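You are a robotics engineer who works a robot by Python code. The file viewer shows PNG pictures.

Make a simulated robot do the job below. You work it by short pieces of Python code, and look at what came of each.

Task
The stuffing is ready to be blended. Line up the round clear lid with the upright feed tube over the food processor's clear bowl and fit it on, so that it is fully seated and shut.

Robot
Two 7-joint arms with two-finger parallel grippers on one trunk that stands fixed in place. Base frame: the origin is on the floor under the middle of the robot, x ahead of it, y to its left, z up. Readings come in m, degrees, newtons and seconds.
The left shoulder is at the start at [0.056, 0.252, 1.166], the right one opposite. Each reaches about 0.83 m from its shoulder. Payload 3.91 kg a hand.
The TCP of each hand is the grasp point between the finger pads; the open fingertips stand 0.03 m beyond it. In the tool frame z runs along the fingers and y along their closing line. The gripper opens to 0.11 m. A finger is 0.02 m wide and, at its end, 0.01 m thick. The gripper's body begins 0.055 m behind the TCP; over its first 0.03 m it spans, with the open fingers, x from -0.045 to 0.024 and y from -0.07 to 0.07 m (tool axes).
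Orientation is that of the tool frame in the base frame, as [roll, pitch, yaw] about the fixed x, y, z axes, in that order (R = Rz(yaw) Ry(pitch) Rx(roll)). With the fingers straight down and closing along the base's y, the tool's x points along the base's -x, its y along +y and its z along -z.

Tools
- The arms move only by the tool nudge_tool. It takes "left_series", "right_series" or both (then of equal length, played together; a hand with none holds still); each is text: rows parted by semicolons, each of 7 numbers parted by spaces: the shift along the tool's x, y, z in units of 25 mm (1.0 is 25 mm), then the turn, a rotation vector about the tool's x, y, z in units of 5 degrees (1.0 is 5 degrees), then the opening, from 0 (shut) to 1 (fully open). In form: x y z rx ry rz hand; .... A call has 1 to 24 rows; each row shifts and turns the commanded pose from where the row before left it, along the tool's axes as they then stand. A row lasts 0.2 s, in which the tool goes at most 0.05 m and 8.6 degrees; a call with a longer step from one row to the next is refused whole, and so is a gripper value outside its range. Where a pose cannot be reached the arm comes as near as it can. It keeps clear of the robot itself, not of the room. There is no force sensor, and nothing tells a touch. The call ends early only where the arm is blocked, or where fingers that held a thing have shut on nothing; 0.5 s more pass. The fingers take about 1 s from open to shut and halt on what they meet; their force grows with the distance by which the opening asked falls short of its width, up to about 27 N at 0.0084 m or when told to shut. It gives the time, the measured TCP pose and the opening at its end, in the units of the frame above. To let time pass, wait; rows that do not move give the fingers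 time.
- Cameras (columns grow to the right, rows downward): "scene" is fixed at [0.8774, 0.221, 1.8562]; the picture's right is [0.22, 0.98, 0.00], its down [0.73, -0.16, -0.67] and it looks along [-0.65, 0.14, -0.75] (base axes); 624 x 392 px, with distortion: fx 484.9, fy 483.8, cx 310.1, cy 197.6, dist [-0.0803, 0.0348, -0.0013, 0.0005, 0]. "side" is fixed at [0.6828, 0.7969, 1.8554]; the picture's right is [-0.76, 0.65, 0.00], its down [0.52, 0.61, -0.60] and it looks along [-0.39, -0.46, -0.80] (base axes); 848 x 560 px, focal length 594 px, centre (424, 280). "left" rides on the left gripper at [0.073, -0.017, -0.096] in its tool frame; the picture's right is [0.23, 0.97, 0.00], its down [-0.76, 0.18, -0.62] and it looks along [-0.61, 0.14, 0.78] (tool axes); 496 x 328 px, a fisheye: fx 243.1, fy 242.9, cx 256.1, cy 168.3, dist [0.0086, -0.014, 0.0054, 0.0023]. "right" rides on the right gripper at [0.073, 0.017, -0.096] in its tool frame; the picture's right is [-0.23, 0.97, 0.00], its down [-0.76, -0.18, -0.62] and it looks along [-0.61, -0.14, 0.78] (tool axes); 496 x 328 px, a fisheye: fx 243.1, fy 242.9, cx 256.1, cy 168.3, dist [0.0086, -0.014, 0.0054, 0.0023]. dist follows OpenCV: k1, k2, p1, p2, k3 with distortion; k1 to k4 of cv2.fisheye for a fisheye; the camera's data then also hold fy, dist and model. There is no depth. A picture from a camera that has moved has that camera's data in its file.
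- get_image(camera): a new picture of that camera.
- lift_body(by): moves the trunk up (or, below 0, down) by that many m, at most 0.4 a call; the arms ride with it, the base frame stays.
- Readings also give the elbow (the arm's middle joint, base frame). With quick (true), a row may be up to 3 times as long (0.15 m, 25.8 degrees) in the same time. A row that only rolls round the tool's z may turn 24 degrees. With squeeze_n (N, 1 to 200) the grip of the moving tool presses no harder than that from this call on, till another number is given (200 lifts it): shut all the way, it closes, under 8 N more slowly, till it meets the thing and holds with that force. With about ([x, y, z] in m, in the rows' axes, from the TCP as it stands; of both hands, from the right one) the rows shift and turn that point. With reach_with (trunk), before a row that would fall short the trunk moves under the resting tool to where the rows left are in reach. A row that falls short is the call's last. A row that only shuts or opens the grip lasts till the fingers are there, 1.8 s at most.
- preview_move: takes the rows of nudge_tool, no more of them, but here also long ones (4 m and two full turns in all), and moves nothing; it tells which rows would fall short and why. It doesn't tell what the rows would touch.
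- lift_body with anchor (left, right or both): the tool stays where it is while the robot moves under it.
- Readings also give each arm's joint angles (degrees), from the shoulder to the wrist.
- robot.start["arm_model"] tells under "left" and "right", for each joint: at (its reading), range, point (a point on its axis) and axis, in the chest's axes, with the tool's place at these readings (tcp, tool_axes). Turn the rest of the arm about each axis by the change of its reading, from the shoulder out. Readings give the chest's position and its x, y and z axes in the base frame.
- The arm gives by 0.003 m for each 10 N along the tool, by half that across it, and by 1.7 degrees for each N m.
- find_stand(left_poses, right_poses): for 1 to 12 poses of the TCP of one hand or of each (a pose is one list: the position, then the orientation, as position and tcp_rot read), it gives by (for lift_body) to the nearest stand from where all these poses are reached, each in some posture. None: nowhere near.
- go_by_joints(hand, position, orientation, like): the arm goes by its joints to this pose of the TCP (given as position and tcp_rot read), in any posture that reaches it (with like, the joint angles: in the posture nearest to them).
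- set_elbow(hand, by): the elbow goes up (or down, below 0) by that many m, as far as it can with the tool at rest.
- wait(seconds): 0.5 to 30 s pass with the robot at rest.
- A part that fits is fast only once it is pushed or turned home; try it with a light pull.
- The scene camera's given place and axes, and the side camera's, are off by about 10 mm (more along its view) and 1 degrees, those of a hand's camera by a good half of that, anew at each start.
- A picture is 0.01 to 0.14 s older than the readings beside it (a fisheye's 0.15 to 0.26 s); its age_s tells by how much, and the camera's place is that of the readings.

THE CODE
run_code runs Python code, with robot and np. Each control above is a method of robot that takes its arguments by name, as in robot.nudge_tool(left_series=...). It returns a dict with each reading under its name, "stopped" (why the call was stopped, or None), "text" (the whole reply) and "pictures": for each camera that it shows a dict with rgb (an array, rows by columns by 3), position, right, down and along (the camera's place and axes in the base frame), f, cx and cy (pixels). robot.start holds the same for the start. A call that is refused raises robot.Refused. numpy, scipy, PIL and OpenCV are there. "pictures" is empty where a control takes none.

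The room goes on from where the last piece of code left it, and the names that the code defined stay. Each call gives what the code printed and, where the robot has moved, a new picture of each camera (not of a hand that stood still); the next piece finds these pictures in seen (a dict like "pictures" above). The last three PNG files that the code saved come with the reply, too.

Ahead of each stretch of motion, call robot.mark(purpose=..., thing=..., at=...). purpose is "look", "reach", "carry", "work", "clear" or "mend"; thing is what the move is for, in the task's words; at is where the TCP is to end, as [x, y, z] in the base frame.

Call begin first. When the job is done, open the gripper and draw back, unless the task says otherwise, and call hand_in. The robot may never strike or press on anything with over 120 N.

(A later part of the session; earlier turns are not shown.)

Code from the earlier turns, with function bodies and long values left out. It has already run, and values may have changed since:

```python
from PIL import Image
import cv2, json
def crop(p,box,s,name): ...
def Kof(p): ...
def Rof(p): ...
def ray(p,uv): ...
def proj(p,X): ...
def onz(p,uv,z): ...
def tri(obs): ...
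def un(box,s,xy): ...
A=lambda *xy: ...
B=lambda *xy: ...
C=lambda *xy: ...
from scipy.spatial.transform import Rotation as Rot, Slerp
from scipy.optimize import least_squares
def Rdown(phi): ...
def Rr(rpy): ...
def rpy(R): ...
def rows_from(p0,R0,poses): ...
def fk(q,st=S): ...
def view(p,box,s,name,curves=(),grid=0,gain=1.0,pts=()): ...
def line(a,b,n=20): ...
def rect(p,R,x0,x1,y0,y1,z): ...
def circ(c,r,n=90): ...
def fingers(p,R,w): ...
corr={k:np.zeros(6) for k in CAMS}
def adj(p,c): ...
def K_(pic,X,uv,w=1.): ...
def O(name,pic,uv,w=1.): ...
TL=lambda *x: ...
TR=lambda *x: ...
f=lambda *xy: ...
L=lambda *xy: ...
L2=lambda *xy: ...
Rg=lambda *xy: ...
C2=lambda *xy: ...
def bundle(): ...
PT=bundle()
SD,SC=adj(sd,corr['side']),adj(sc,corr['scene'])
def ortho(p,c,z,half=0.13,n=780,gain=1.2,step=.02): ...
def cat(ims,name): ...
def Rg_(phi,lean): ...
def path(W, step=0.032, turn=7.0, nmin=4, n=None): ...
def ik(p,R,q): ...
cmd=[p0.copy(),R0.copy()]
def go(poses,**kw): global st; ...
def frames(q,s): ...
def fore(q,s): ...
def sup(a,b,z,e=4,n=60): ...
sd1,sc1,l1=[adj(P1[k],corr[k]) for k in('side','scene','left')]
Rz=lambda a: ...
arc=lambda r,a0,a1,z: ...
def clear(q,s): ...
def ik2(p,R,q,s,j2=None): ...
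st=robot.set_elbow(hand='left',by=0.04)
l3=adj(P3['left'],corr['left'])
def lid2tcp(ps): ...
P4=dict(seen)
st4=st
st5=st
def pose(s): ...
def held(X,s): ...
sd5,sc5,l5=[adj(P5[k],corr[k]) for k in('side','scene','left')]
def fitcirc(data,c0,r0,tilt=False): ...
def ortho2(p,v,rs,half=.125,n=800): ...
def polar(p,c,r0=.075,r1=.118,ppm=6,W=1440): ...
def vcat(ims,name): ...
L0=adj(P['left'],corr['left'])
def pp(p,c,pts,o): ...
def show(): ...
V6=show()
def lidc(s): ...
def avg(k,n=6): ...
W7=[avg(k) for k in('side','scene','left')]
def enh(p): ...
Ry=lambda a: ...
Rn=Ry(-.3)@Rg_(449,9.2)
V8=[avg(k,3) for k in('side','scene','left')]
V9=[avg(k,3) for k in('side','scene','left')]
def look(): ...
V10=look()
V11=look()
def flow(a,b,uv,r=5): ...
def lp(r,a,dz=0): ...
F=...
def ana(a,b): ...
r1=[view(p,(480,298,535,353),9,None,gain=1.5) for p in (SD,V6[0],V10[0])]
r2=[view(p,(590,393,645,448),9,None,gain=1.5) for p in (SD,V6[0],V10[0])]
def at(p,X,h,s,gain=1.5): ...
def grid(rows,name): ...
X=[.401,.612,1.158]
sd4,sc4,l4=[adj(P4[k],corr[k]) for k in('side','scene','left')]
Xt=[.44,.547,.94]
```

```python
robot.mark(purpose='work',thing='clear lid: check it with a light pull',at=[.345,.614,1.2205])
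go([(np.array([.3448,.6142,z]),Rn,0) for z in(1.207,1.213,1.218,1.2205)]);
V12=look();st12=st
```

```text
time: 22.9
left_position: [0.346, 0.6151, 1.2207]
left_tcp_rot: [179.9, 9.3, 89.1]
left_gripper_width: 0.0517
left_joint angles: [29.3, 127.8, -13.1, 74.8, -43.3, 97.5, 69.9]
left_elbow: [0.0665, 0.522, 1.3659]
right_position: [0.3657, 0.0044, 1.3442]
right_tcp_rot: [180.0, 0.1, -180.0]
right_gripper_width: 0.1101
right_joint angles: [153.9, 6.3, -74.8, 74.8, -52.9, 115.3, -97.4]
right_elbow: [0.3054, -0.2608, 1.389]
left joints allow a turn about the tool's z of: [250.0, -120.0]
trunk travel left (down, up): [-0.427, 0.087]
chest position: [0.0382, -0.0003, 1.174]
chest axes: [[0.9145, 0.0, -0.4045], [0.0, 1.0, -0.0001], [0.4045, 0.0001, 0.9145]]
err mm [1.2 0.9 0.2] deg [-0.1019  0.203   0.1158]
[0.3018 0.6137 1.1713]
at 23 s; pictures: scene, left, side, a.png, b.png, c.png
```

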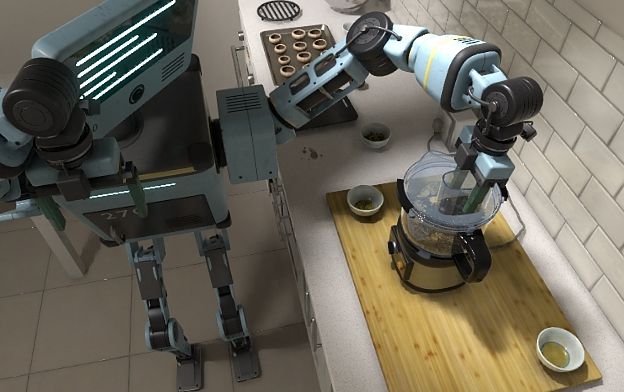

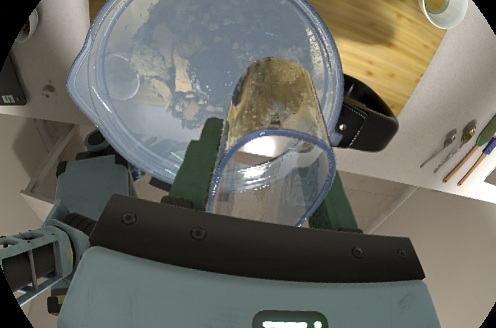

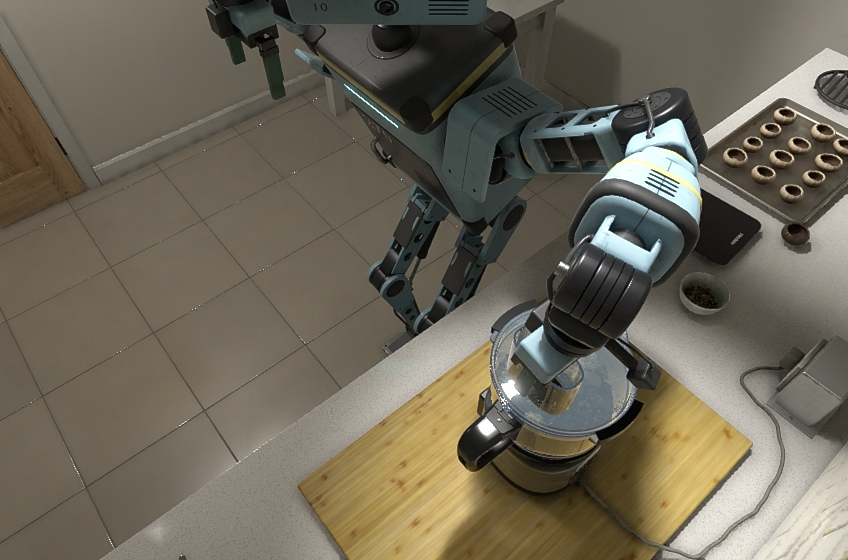

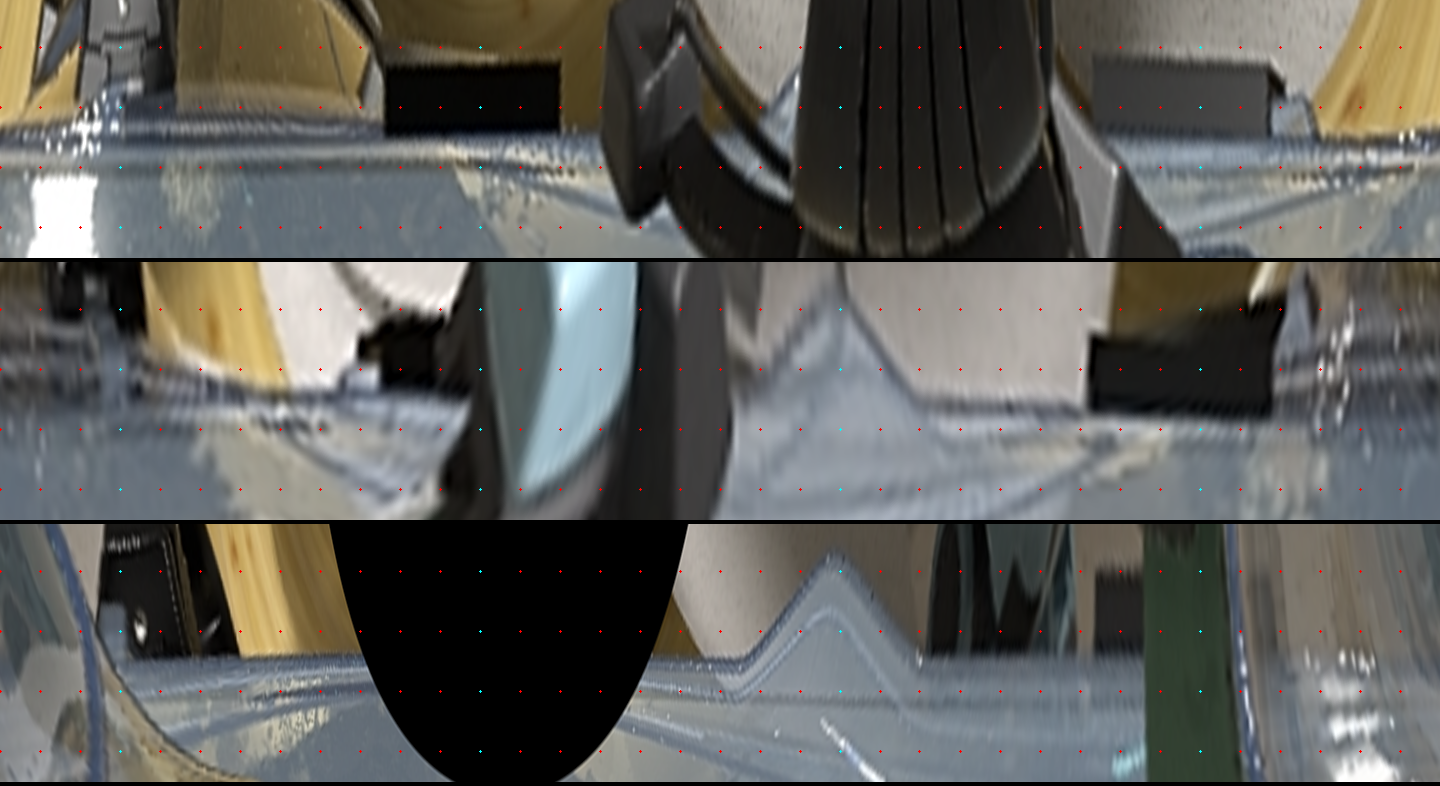

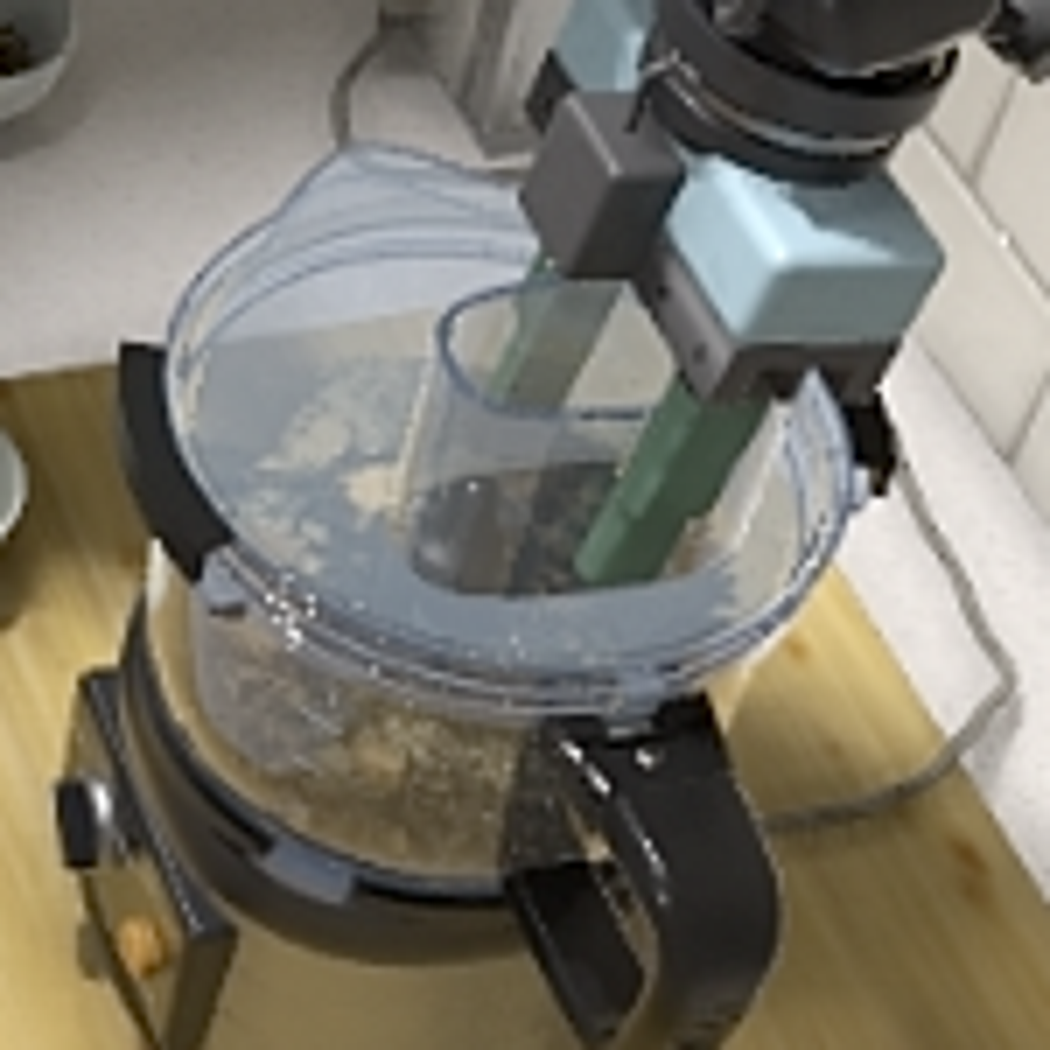

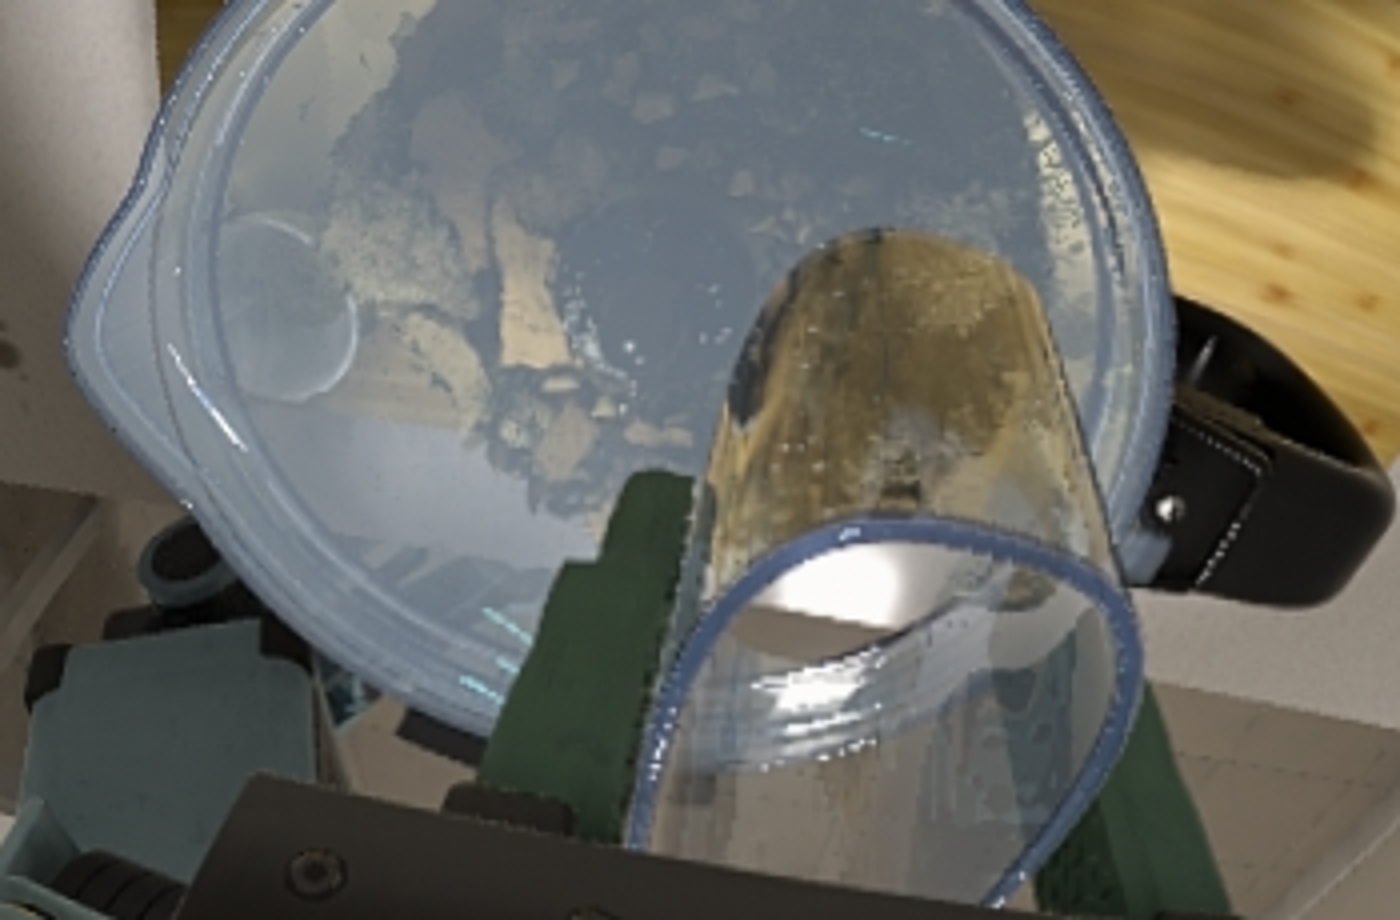

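```python
from scipy.ndimage import map_coordinates, gaussian_filter
C10=np.array([.3009,.6136,1.1704])
def sect(r0,r1,a0,a1,dz=.0008,dr=.0006,da=.4):
    R,T=np.meshgrid(np.arange(r0,r1,dr),np.radians(np.arange(a0,a1,da)));return np.c_[(R*np.cos(T)).ravel(),(R*np.sin(T)).ravel(),np.full(R.size,dz)]
def tub(a0,a1):
    X=np.vstack([sup(.024+d,.047+d,.0705,3.2,360)[a0:a1] for d in np.arange(-.003,.0031,.0006)]);return X+[.045,-.0005,0]
REG=[(0,sect(.093,.109,64,70)),(0,sect(.093,.109,107,113)),(0,sect(.093,.098,70,107)),(0,sect(.1045,.1085,70,107)),(0,sect(.104,.110,246,288)),(0,sect(.096,.107,286,291)),(0,sect(.093,.098,250,288)),(0,tub(50,125)),(0,tub(255,290)),
     (1,sect(.093,.109,242,248)),(1,sect(.092,.098,248,288)),(1,sect(.095,.106,286,292)),(1,sect(.093,.098,203,240)),(1,tub(245,340)),(1,sect(.093,.104,63,75))]
def track(V,ref=None,x0=np.zeros(6),show=True):
    ref=ref or V10;x=np.array(x0,float)
    for sg in(1.2,.6):
        g=lambda p:gaussian_filter(cv2.cvtColor(p['rgb'],cv2.COLOR_RGB2GRAY).astype(float),sg)
        I0=[g(p) for p in ref[:2]];I1=[g(p) for p in V[:2]]
        def smp(I,i,X):
            u=proj(ref[i],X);v=map_coordinates(I[i],[u[:,1],u[:,0]],order=1);return (v-v.mean())/(v.std()+3)/np.sqrt(len(v))
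        T0=[smp(I0,i,X+C10) for i,X in REG]
        def res(x):
            R=Rot.from_rotvec(x[3:],degrees=True).as_matrix();return np.concatenate([smp(I1,i,X@R.T+C10+x[:3]/1000)-t for (i,X),t in zip(REG,T0)])
        def jac(x): return np.array([(res(x+d*.1)-res(x-d*.1))/.2 for d in np.eye(6)]).T
        s=least_squares(res,x,jac=jac);x=s.x
    if show:print('mm',np.round(x[:3],2),'deg',np.round(x[3:],2),'cost',round(s.cost,2))
    return x
for n,V,z in[(6,V6,10),(7,W7,4),(8,V8,6),(9,V9,0),(11,V11,0),(12,V12,2)]:
    print(n,end=' ');track(V,x0=[0,0,z,0,0,0])
cat([view(V10[0],(470,290,660,460),4.5,None,[(X[::25]+C10,'red') for i,X in REG if i==0]),view(V10[1],(390,140,520,250),6,None,[(X[::25]+C10,'red') for i,X in REG if i==1])],'a.png')
```

```text
6 mm [-0.5   0.26  9.34] deg [-0.13 -0.39  0.46] cost 0.49
7 mm [-2.35 -0.88  2.88] deg [-1.11  0.7   0.21] cost 0.32
8 mm [-0.41 -0.26  4.93] deg [-0.05 -0.55  0.02] cost 0.32
9 mm [-0.01  0.04  0.13] deg [ 0.02 -0.3  -0.  ] cost 0.12
11 mm [-0.8   0.19  0.1 ] deg [-0.08  0.47 -0.18] cost 0.22
12 mm [-0.52  0.48  2.59] deg [-0.55 -0.53 -0.49] cost 0.27
at 23 s; pictures: a.png
```

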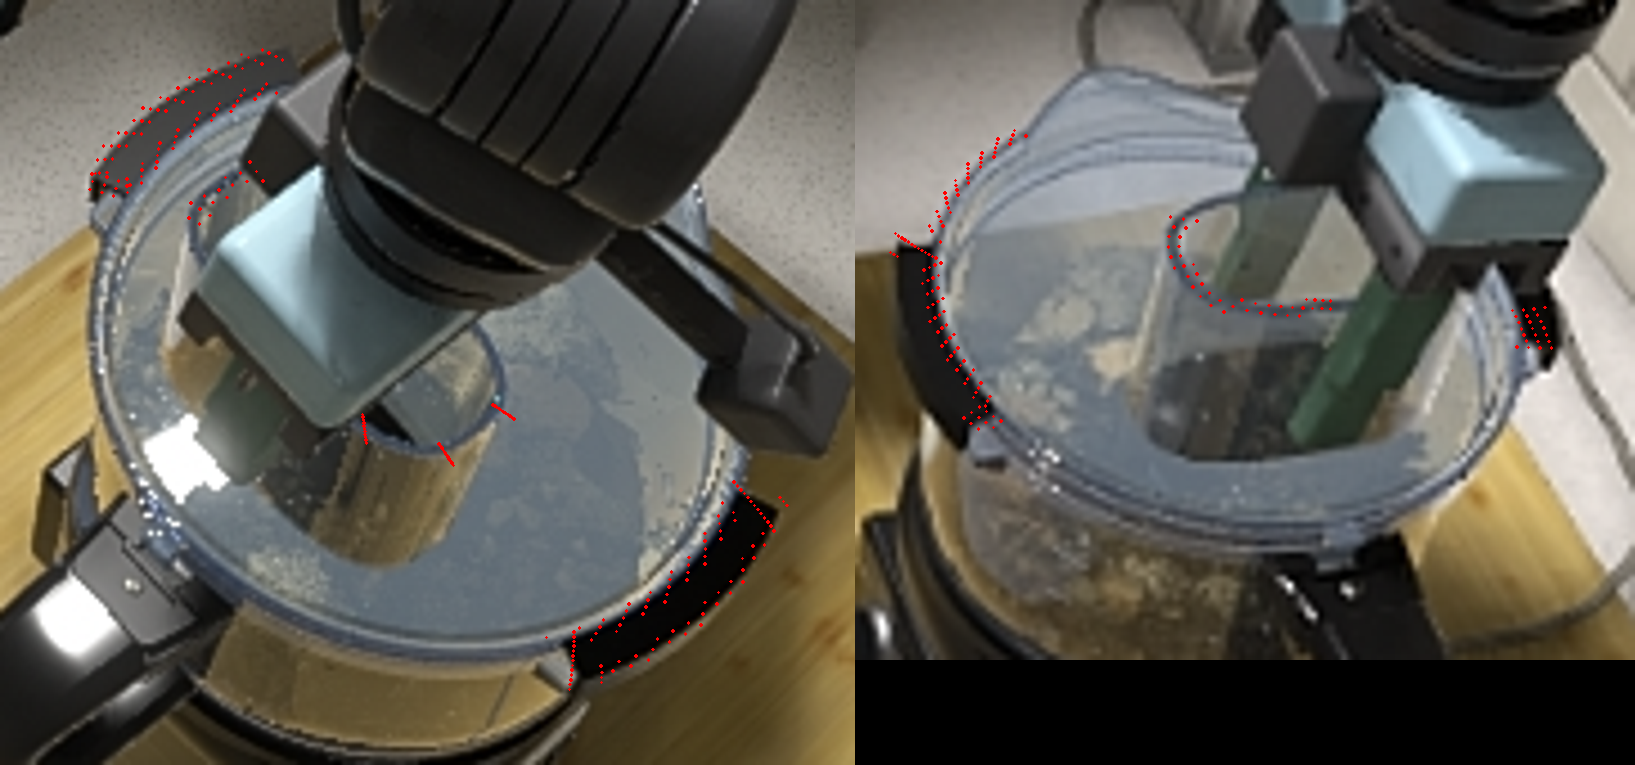

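```python
def LT(x):
    T=np.eye(4);T[:3,:3]=Rot.from_rotvec(np.array(x[3:],float),degrees=True).as_matrix();T[:3,3]=C10+np.array(x[:3])/1000;return T
def setfree(x):
    global GM
    T=np.eye(4);T[:3,:3]=cmd[1];T[:3,3]=cmd[0];GM=np.linalg.inv(LT(x))@T
def golid(xs,**k):
    return go([((LT(x)@GM)[:3,3],(LT(x)@GM)[:3,:3],0) for x in xs],**k)
xn=track(V12,x0=[0,0,2,0,0,0]);setfree(xn)
def meas():
    global V,xn
    V=[avg(k,2) for k in('side','scene','left')];xn=track(V,x0=xn)
    grid([[view(V[0],(470,290,660,460),4,None,gain=1.3),view(V[1],(390,140,526,276),5,None,gain=1.3)]],'a.png');return V
robot.mark(purpose='work',thing="clear lid: lead its clips over the bowl's lugs",at=[.345,.615,1.21])
golid([[-.8,1.2,2.2,-.9,-.3,-.1],[-1,1.7,1.5,-1.3,-.1,.2],[-1,1.7,0,-1.4,-.1,.2],[-1,1.7,-1.6,-1.4,-.1,.2]]);
V13=meas()
```

```text
mm [-0.52  0.48  2.59] deg [-0.55 -0.53 -0.49] cost 0.27
time: 24.0
left_position: [0.3441, 0.6163, 1.2174]
left_tcp_rot: [-179.7, 10.1, 90.0]
left_gripper_width: 0.0517
left_joint angles: [28.8, 127.4, -13.3, 74.4, -43.0, 97.6, 70.4]
left_elbow: [0.066, 0.5196, 1.3635]
right_position: [0.3658, 0.004, 1.3438]
right_tcp_rot: [180.0, 0.1, -180.0]
right_gripper_width: 0.1101
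right_joint angles: [153.9, 6.3, -74.8, 74.9, -52.9, 115.2, -97.4]
right_elbow: [0.3054, -0.2608, 1.389]
left joints allow a turn about the tool's z of: [250.0, -120.0]
trunk travel left (down, up): [-0.427, 0.087]
chest position: [0.0381, -0.0007, 1.1741]
chest axes: [[0.9146, 0.0001, -0.4043], [0.0, 1.0, 0.0003], [0.4043, -0.0002, 0.9146]]
err mm [-0.5722 -0.3612  1.4347] deg [-0.046   0.1722  0.2599]
mm [-0.71  0.57 -1.36] deg [-1.24 -0.15  0.52] cost 0.23
at 24 s; pictures: scene, left, side, a.png
```

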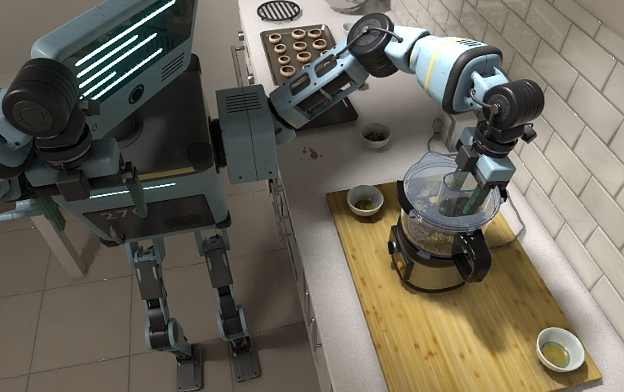

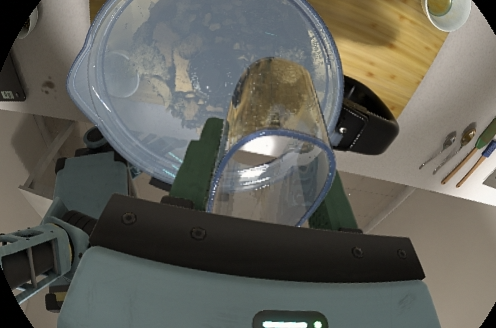

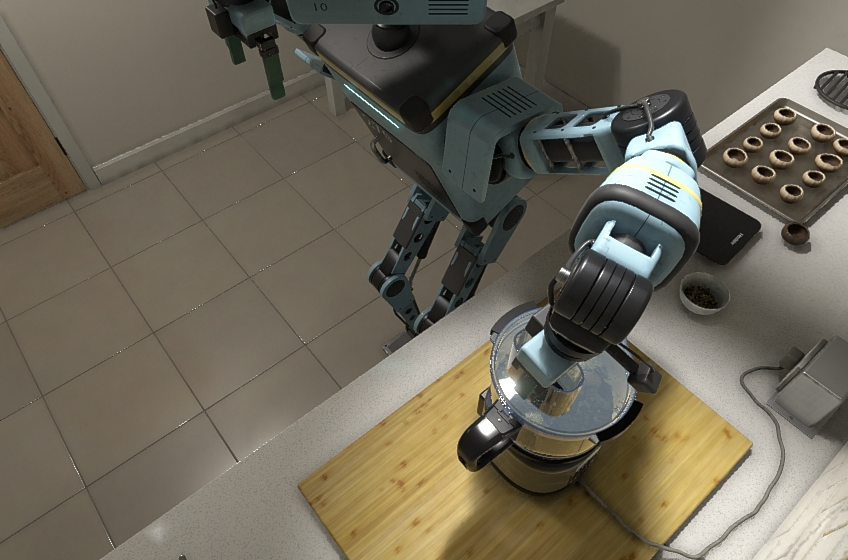

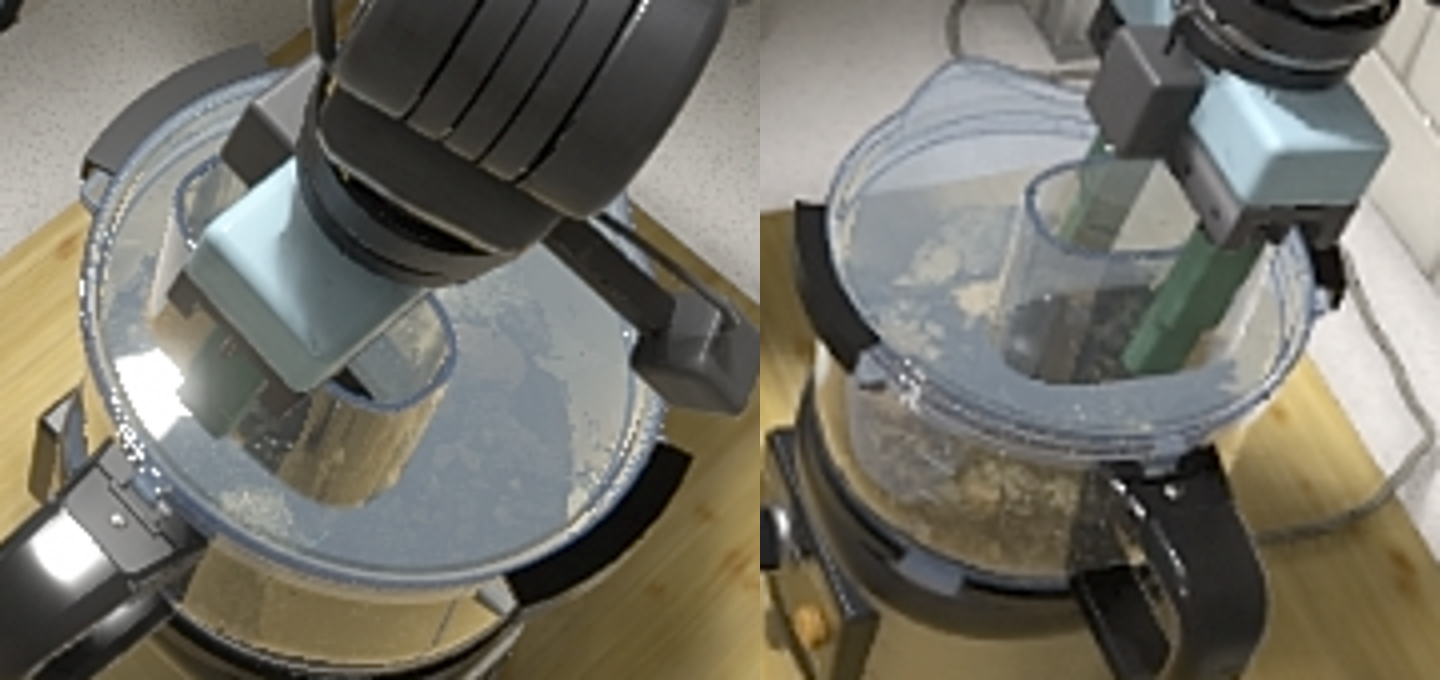

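```python
golid([[-1,1.0,-2.6,-1.8,-.1,.1],[-1,-.5,-2.7,-1.85,-.1,0],[-1,-1.4,-2.7,-1.85,-.1,0],[-1,-1.4,-3.2,-1.5,-.1,0],[-1,-1.4,-4.2,-.9,-.1,0],[-1,-1.4,-5.2,-.4,-.1,0]]);
xn=np.array([-.7,-1,-4,-.7,0,.3]);V14=meas()
```

```text
time: 25.4
left_position: [0.345, 0.6141, 1.2163]
left_tcp_rot: [-179.7, 9.7, 89.6]
left_gripper_width: 0.0517
left_joint angles: [29.1, 127.7, -13.4, 75.3, -43.1, 97.2, 70.7]
left_elbow: [0.0654, 0.5221, 1.3667]
right_position: [0.3656, 0.0045, 1.3437]
right_tcp_rot: [180.0, 0.1, -180.0]
right_gripper_width: 0.1101
right_joint angles: [153.8, 6.3, -74.8, 74.9, -52.9, 115.2, -97.4]
right_elbow: [0.3054, -0.2608, 1.389]
left joints allow a turn about the tool's z of: [250.0, -120.0]
trunk travel left (down, up): [-0.427, 0.087]
chest position: [0.0379, -0.0002, 1.1742]
chest axes: [[0.9148, -0.0001, -0.4039], [0.0, 1.0, -0.0002], [0.4039, 0.0001, 0.9148]]
err mm [0.3254 1.5179 3.9189] deg [-0.6452  0.1714  0.0611]
mm [-1.21 -1.06 -1.76] deg [-0.88 -0.17  0.18] cost 0.23
at 25 s; pictures: scene, side, a.png
```

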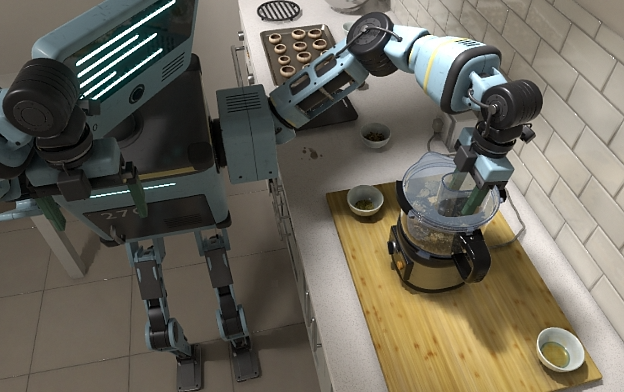

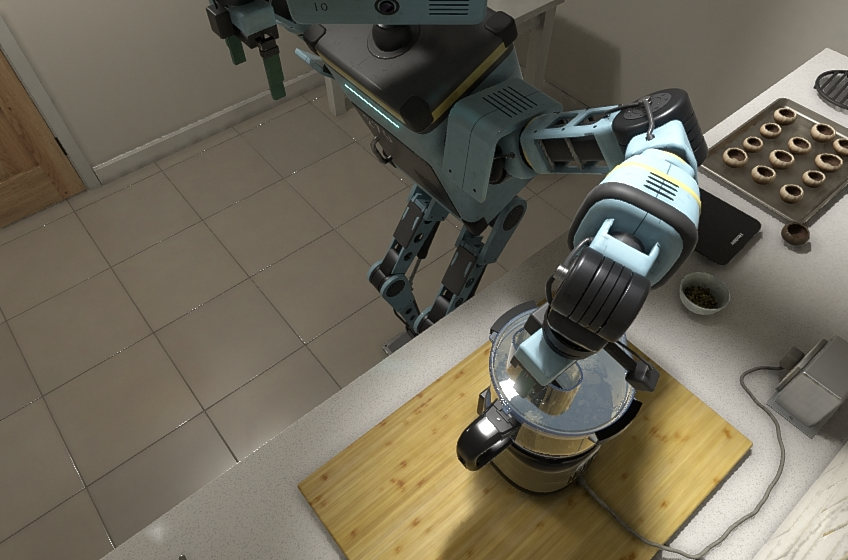

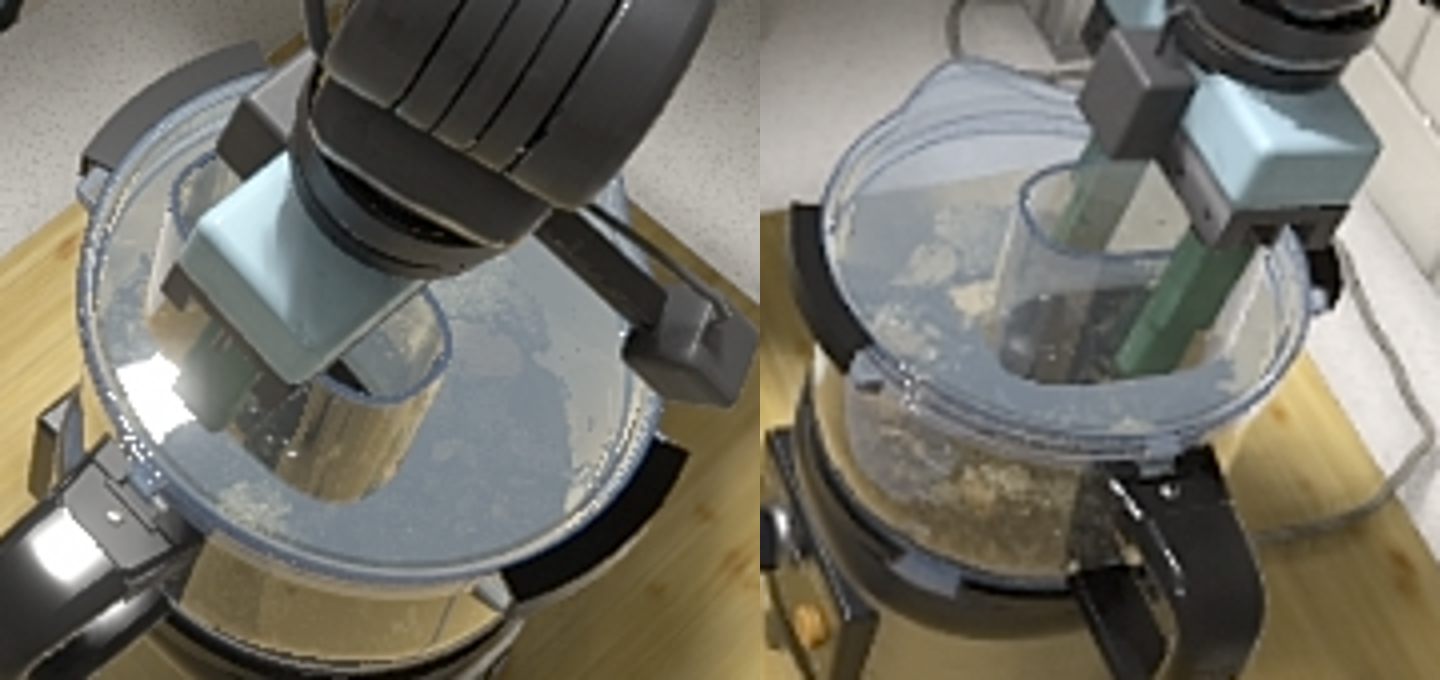

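```python
FB={'dot':PT['dot'],'handle tip':[.4688,.6113,1.1155],'orange':PT['orange']}
def bowlflow(V,ref=None):
    ref=ref or V9
    for n,X in FB.items():
        f=np.concatenate([flow(ref[i],V[i],proj(ref[i],X),5)[0] for i in(0,1)])
        J=np.vstack([np.array([proj(ref[i],np.array(X)+d*.001)[0]-proj(ref[i],X)[0] for d in np.eye(3)]).T for i in(0,1)])
        print(n,np.round(np.linalg.lstsq(J,f,rcond=None)[0],2),end='; ')
    print('foot px',np.round(flow(ref[0],V[0],np.array([[545.,493],[505,475],[577,481]]),6),2).tolist(),np.round(flow(ref[1],V[1],np.array([[432.,291],[400,277],[462,285]]),5),2).tolist())
for X in (V11,V12,V13,V14): bowlflow(X)
view(ana(V13[0],V14[0]),(450,290,660,505),5.5,'a.png',gain=1.5);view(ana(V13[1],V14[1]),(380,140,520,305),7,'b.png',gain=1.5)
view(V14[2],(50,0,400,230),4,'c.png')
```

```text
dot [-0.21 -0.17 -0.09]; handle tip [-0.18  0.06 -0.66]; orange [-0.01 -0.03  0.03]; foot px [[-0.07, 0.0], [-0.06, -0.06], [-0.03, -0.02]] [[0.1, -0.0], [-0.01, 0.0], [-0.15, 0.04]]
dot [-0.06 -0.25  0.09]; handle tip [-0.22  0.05 -0.74]; orange [ 0.01 -0.01  0.03]; foot px [[-0.05, -0.0], [0.05, 0.05], [-0.02, -0.02]] [[0.04, -0.0], [0.0, 0.02], [-0.17, 0.03]]
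dot [-0.19 -0.09  0.03]; handle tip [-0.23  0.04 -0.79]; orange [-0.02 -0.02  0.02]; foot px [[-0.1, 0.01], [0.05, 0.06], [-0.04, -0.03]] [[0.06, -0.0], [-0.01, 0.03], [-0.16, 0.04]]
dot [-0.31 -1.24 -0.02]; handle tip [ 0.11 -0.6   0.72]; orange [ 0.44 -0.32  0.56]; foot px [[0.76, -0.36], [-0.01, -0.17], [-0.32, -0.11]] [[-0.18, -0.08], [-0.13, 0.02], [-0.47, 0.1]]
at 25 s; pictures: a.png, b.png, c.png
```

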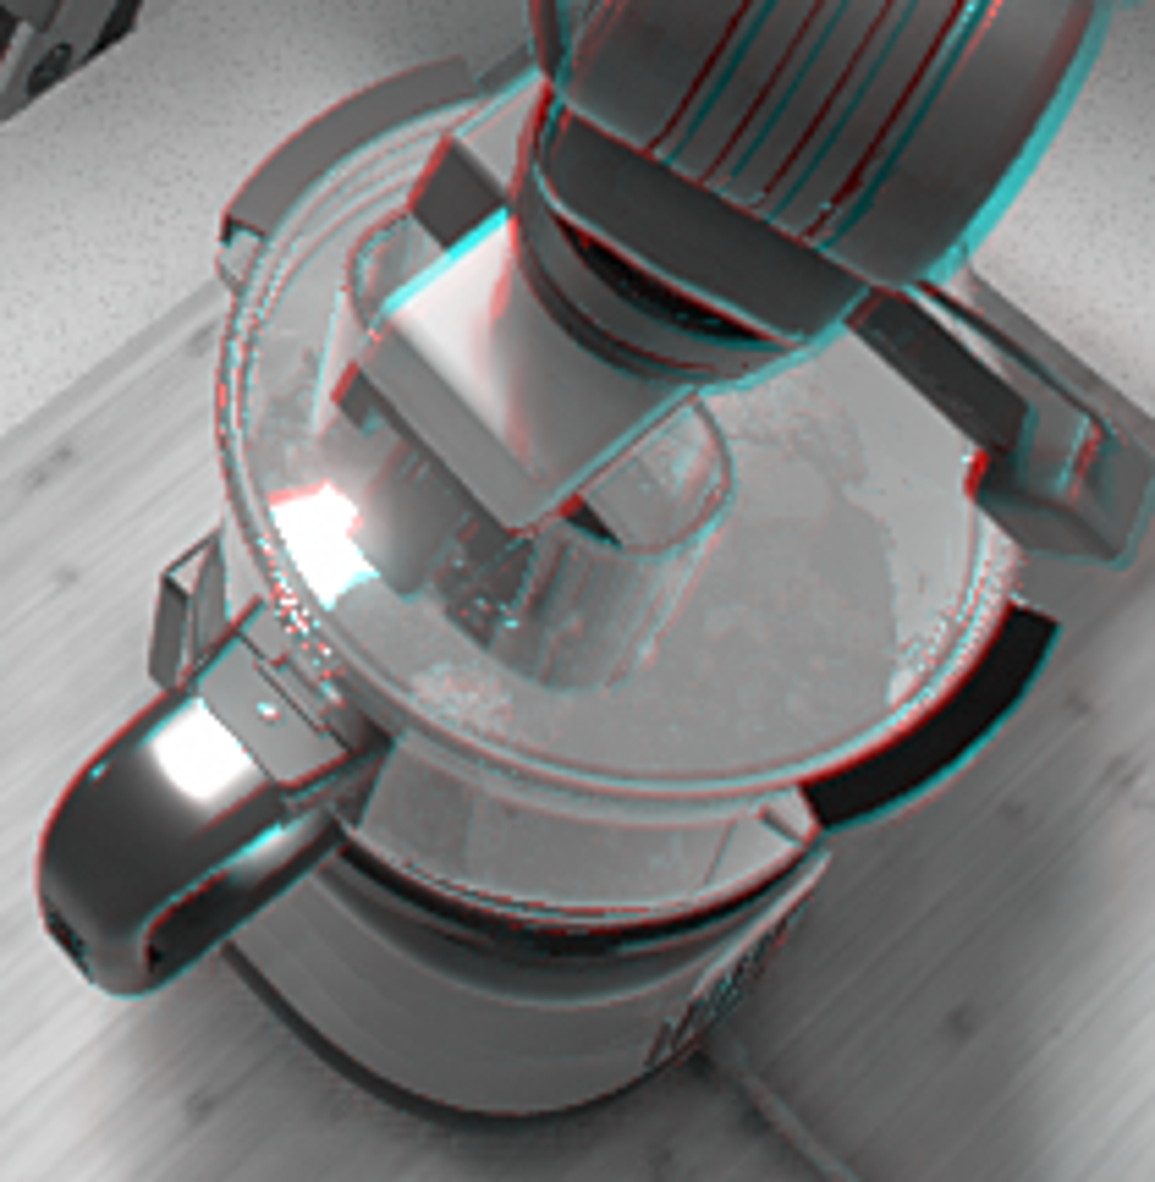

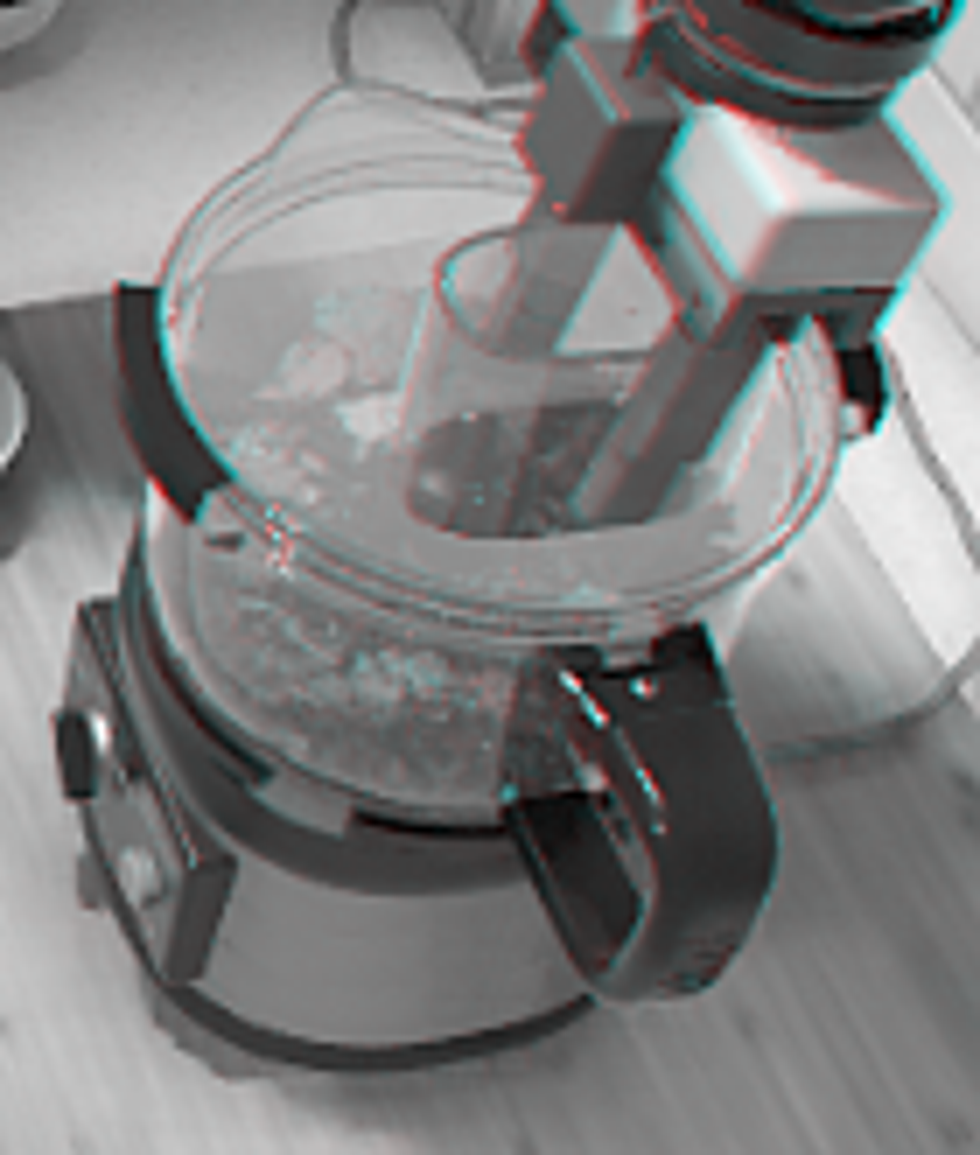

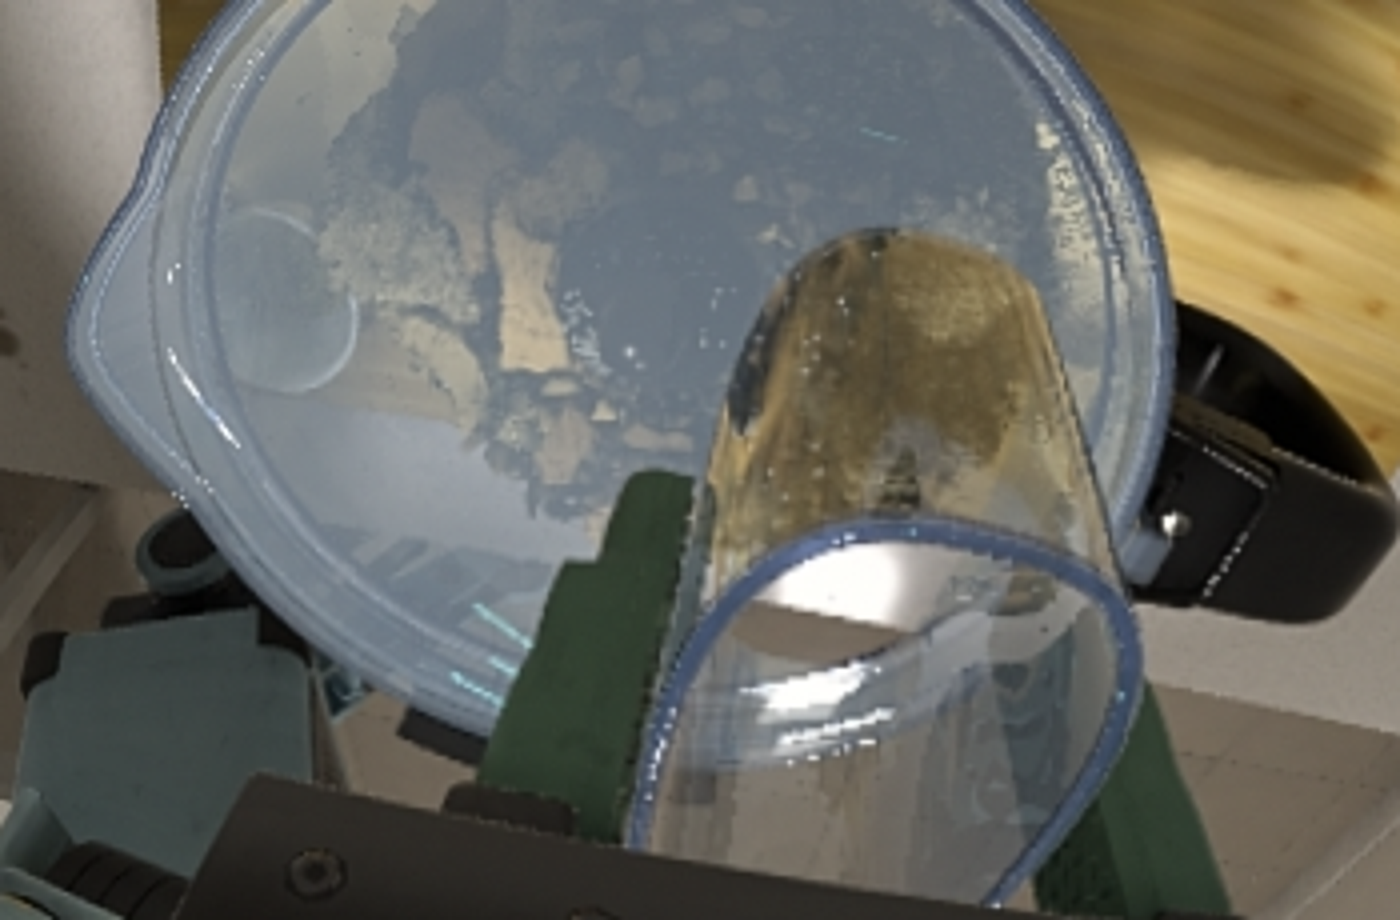

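```python
golid([[-.8,-.3,-3.8,-1.3,-.15,0],[-.6,.8,-3.0,-2.1,-.2,0],[-.6,.8,-3.2,-2.7,-.2,0]]);
xn=np.array([-.7,0,-2.5,-2,0,.3]);V15=meas();bowlflow(V15)
view(V15[2],(50,0,400,230),4,'c.png')
```

```text
time: 26.2
left_position: [0.3457, 0.6152, 1.2158]
left_tcp_rot: [-179.6, 10.3, 89.7]
left_gripper_width: 0.0517
left_joint angles: [28.6, 127.3, -13.2, 74.1, -42.8, 97.8, 70.1]
left_elbow: [0.0683, 0.522, 1.3669]
right_position: [0.3652, 0.0047, 1.3453]
right_tcp_rot: [180.0, 0.1, -180.0]
right_gripper_width: 0.1101
right_joint angles: [153.9, 6.3, -74.8, 74.9, -52.9, 115.2, -97.4]
right_elbow: [0.3054, -0.2608, 1.389]
left joints allow a turn about the tool's z of: [250.0, -120.0]
trunk travel left (down, up): [-0.427, 0.087]
chest position: [0.038, -0.0007, 1.1741]
chest axes: [[0.9147, 0.0001, -0.4042], [0.0, 1.0, 0.0003], [0.4042, -0.0003, 0.9147]]
err mm [ 0.7077 -1.4756  1.3941] deg [1.0552 0.3762 0.1385]
mm [-1.06  0.52 -1.93] deg [-1.47  0.01  0.26] cost 0.28
dot [-0.31 -0.35 -0.43]; handle tip [-0.22 -0.02 -0.72]; orange [-0.03 -0.01 -0.02]; foot px [[-0.04, -0.0], [0.08, 0.08], [-0.01, -0.02]] [[0.01, -0.01], [-0.06, -0.05], [-0.18, 0.04]]
at 27 s; pictures: scene, side, a.png, c.png
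```

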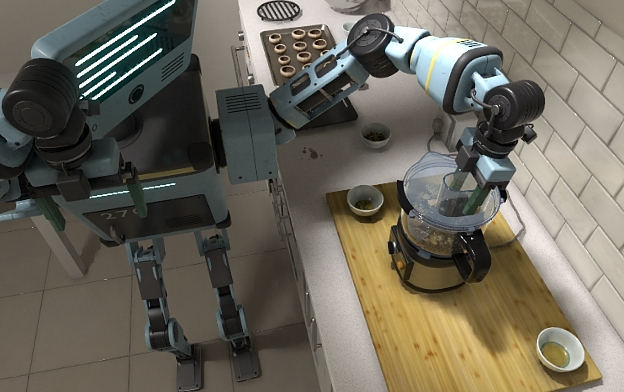

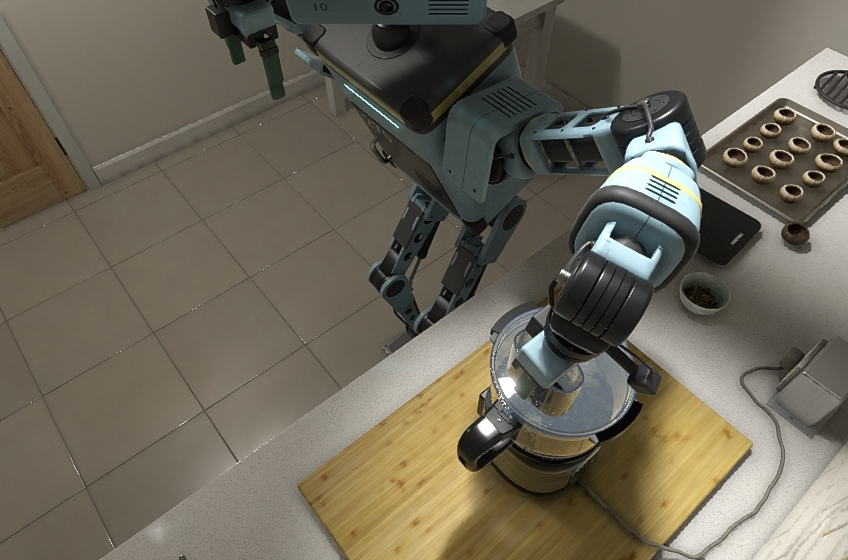

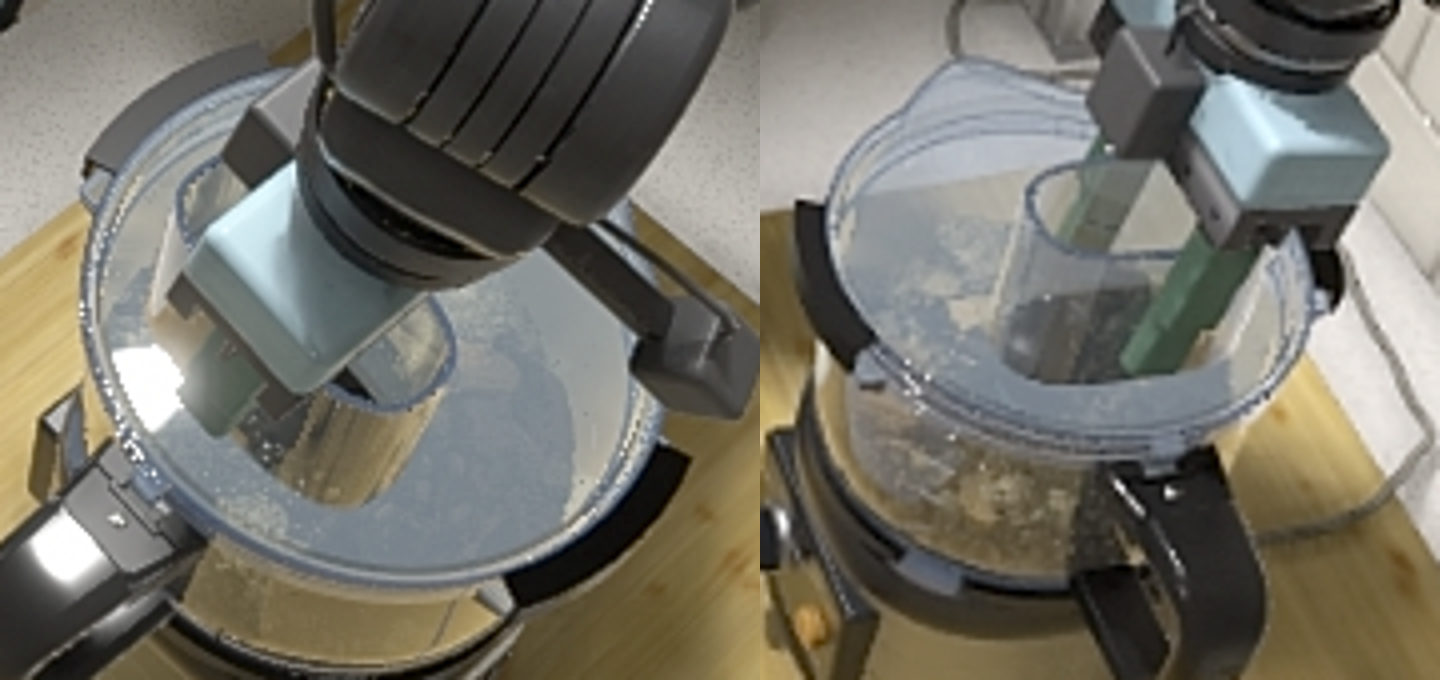

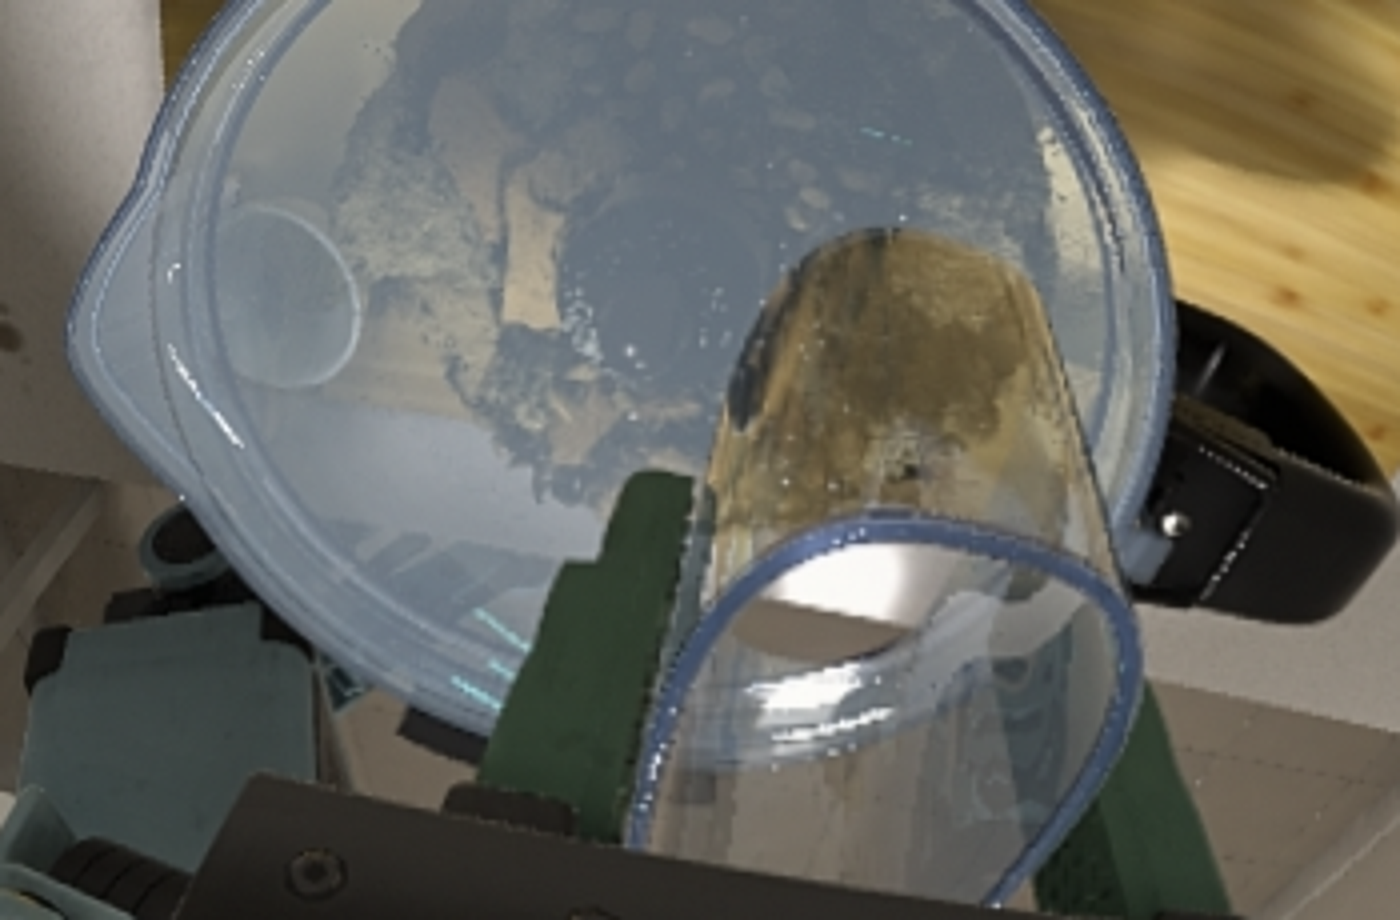

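```python
HC=lambda *xy:un((50,0),4,xy)
Fh={'dot':HC(1175,521),'bspout':HC(94,335),'lspout':HC(68,335),'tab':HC(1150,560),'clip':HC(405,728),'tubetop':HC(900,525),'hcorner':HC(1272,468)}
for a,b,n in[(V14,V13,'14->13'),(V14,V15,'14->15')]:
    print(n,{k:np.round(flow(a[2],b[2],np.array([u]),3)[0],2).tolist() for k,u in Fh.items()})
vcat([polar(enh(X[2]),[.2985,.6133,1.160],r0=.078,r1=.108,ppm=9) for X in (V10,V13,V14,V15)],'a.png')
vcat([polar(X[i],[.2997,.6133,1.1606],r0=.085,r1=.115,ppm=6) for i in(0,1) for X in ([SD,SC],V10,V15)],'b.png')
grid([[at(X[0],[.338,.517,1.162],12,14,2) for X in(V10,V13,V14,V15)],[at(X[1],[.338,.517,1.162],12,14,2) for X in(V10,V13,V14,V15)],[at(X[1],[.341,.708,1.162],12,14,2) for X in(V10,V13,V14,V15)]],'c.png')
```

```text
14->13 {'dot': [-0.72, -0.89], 'bspout': [0.36, -0.65], 'lspout': [-0.35, 0.61], 'tab': [-0.25, 0.64], 'clip': [0.01, -0.06], 'tubetop': [1.12, -0.53], 'hcorner': [-0.77, -0.42]}
14->15 {'dot': [0.09, 0.18], 'bspout': [0.37, -0.02], 'lspout': [0.02, -0.0], 'tab': [-0.14, 0.2], 'clip': [0.05, -0.22], 'tubetop': [1.58, -4.62], 'hcorner': [0.04, 0.25]}
at 27 s; pictures: a.png, b.png, c.png
```

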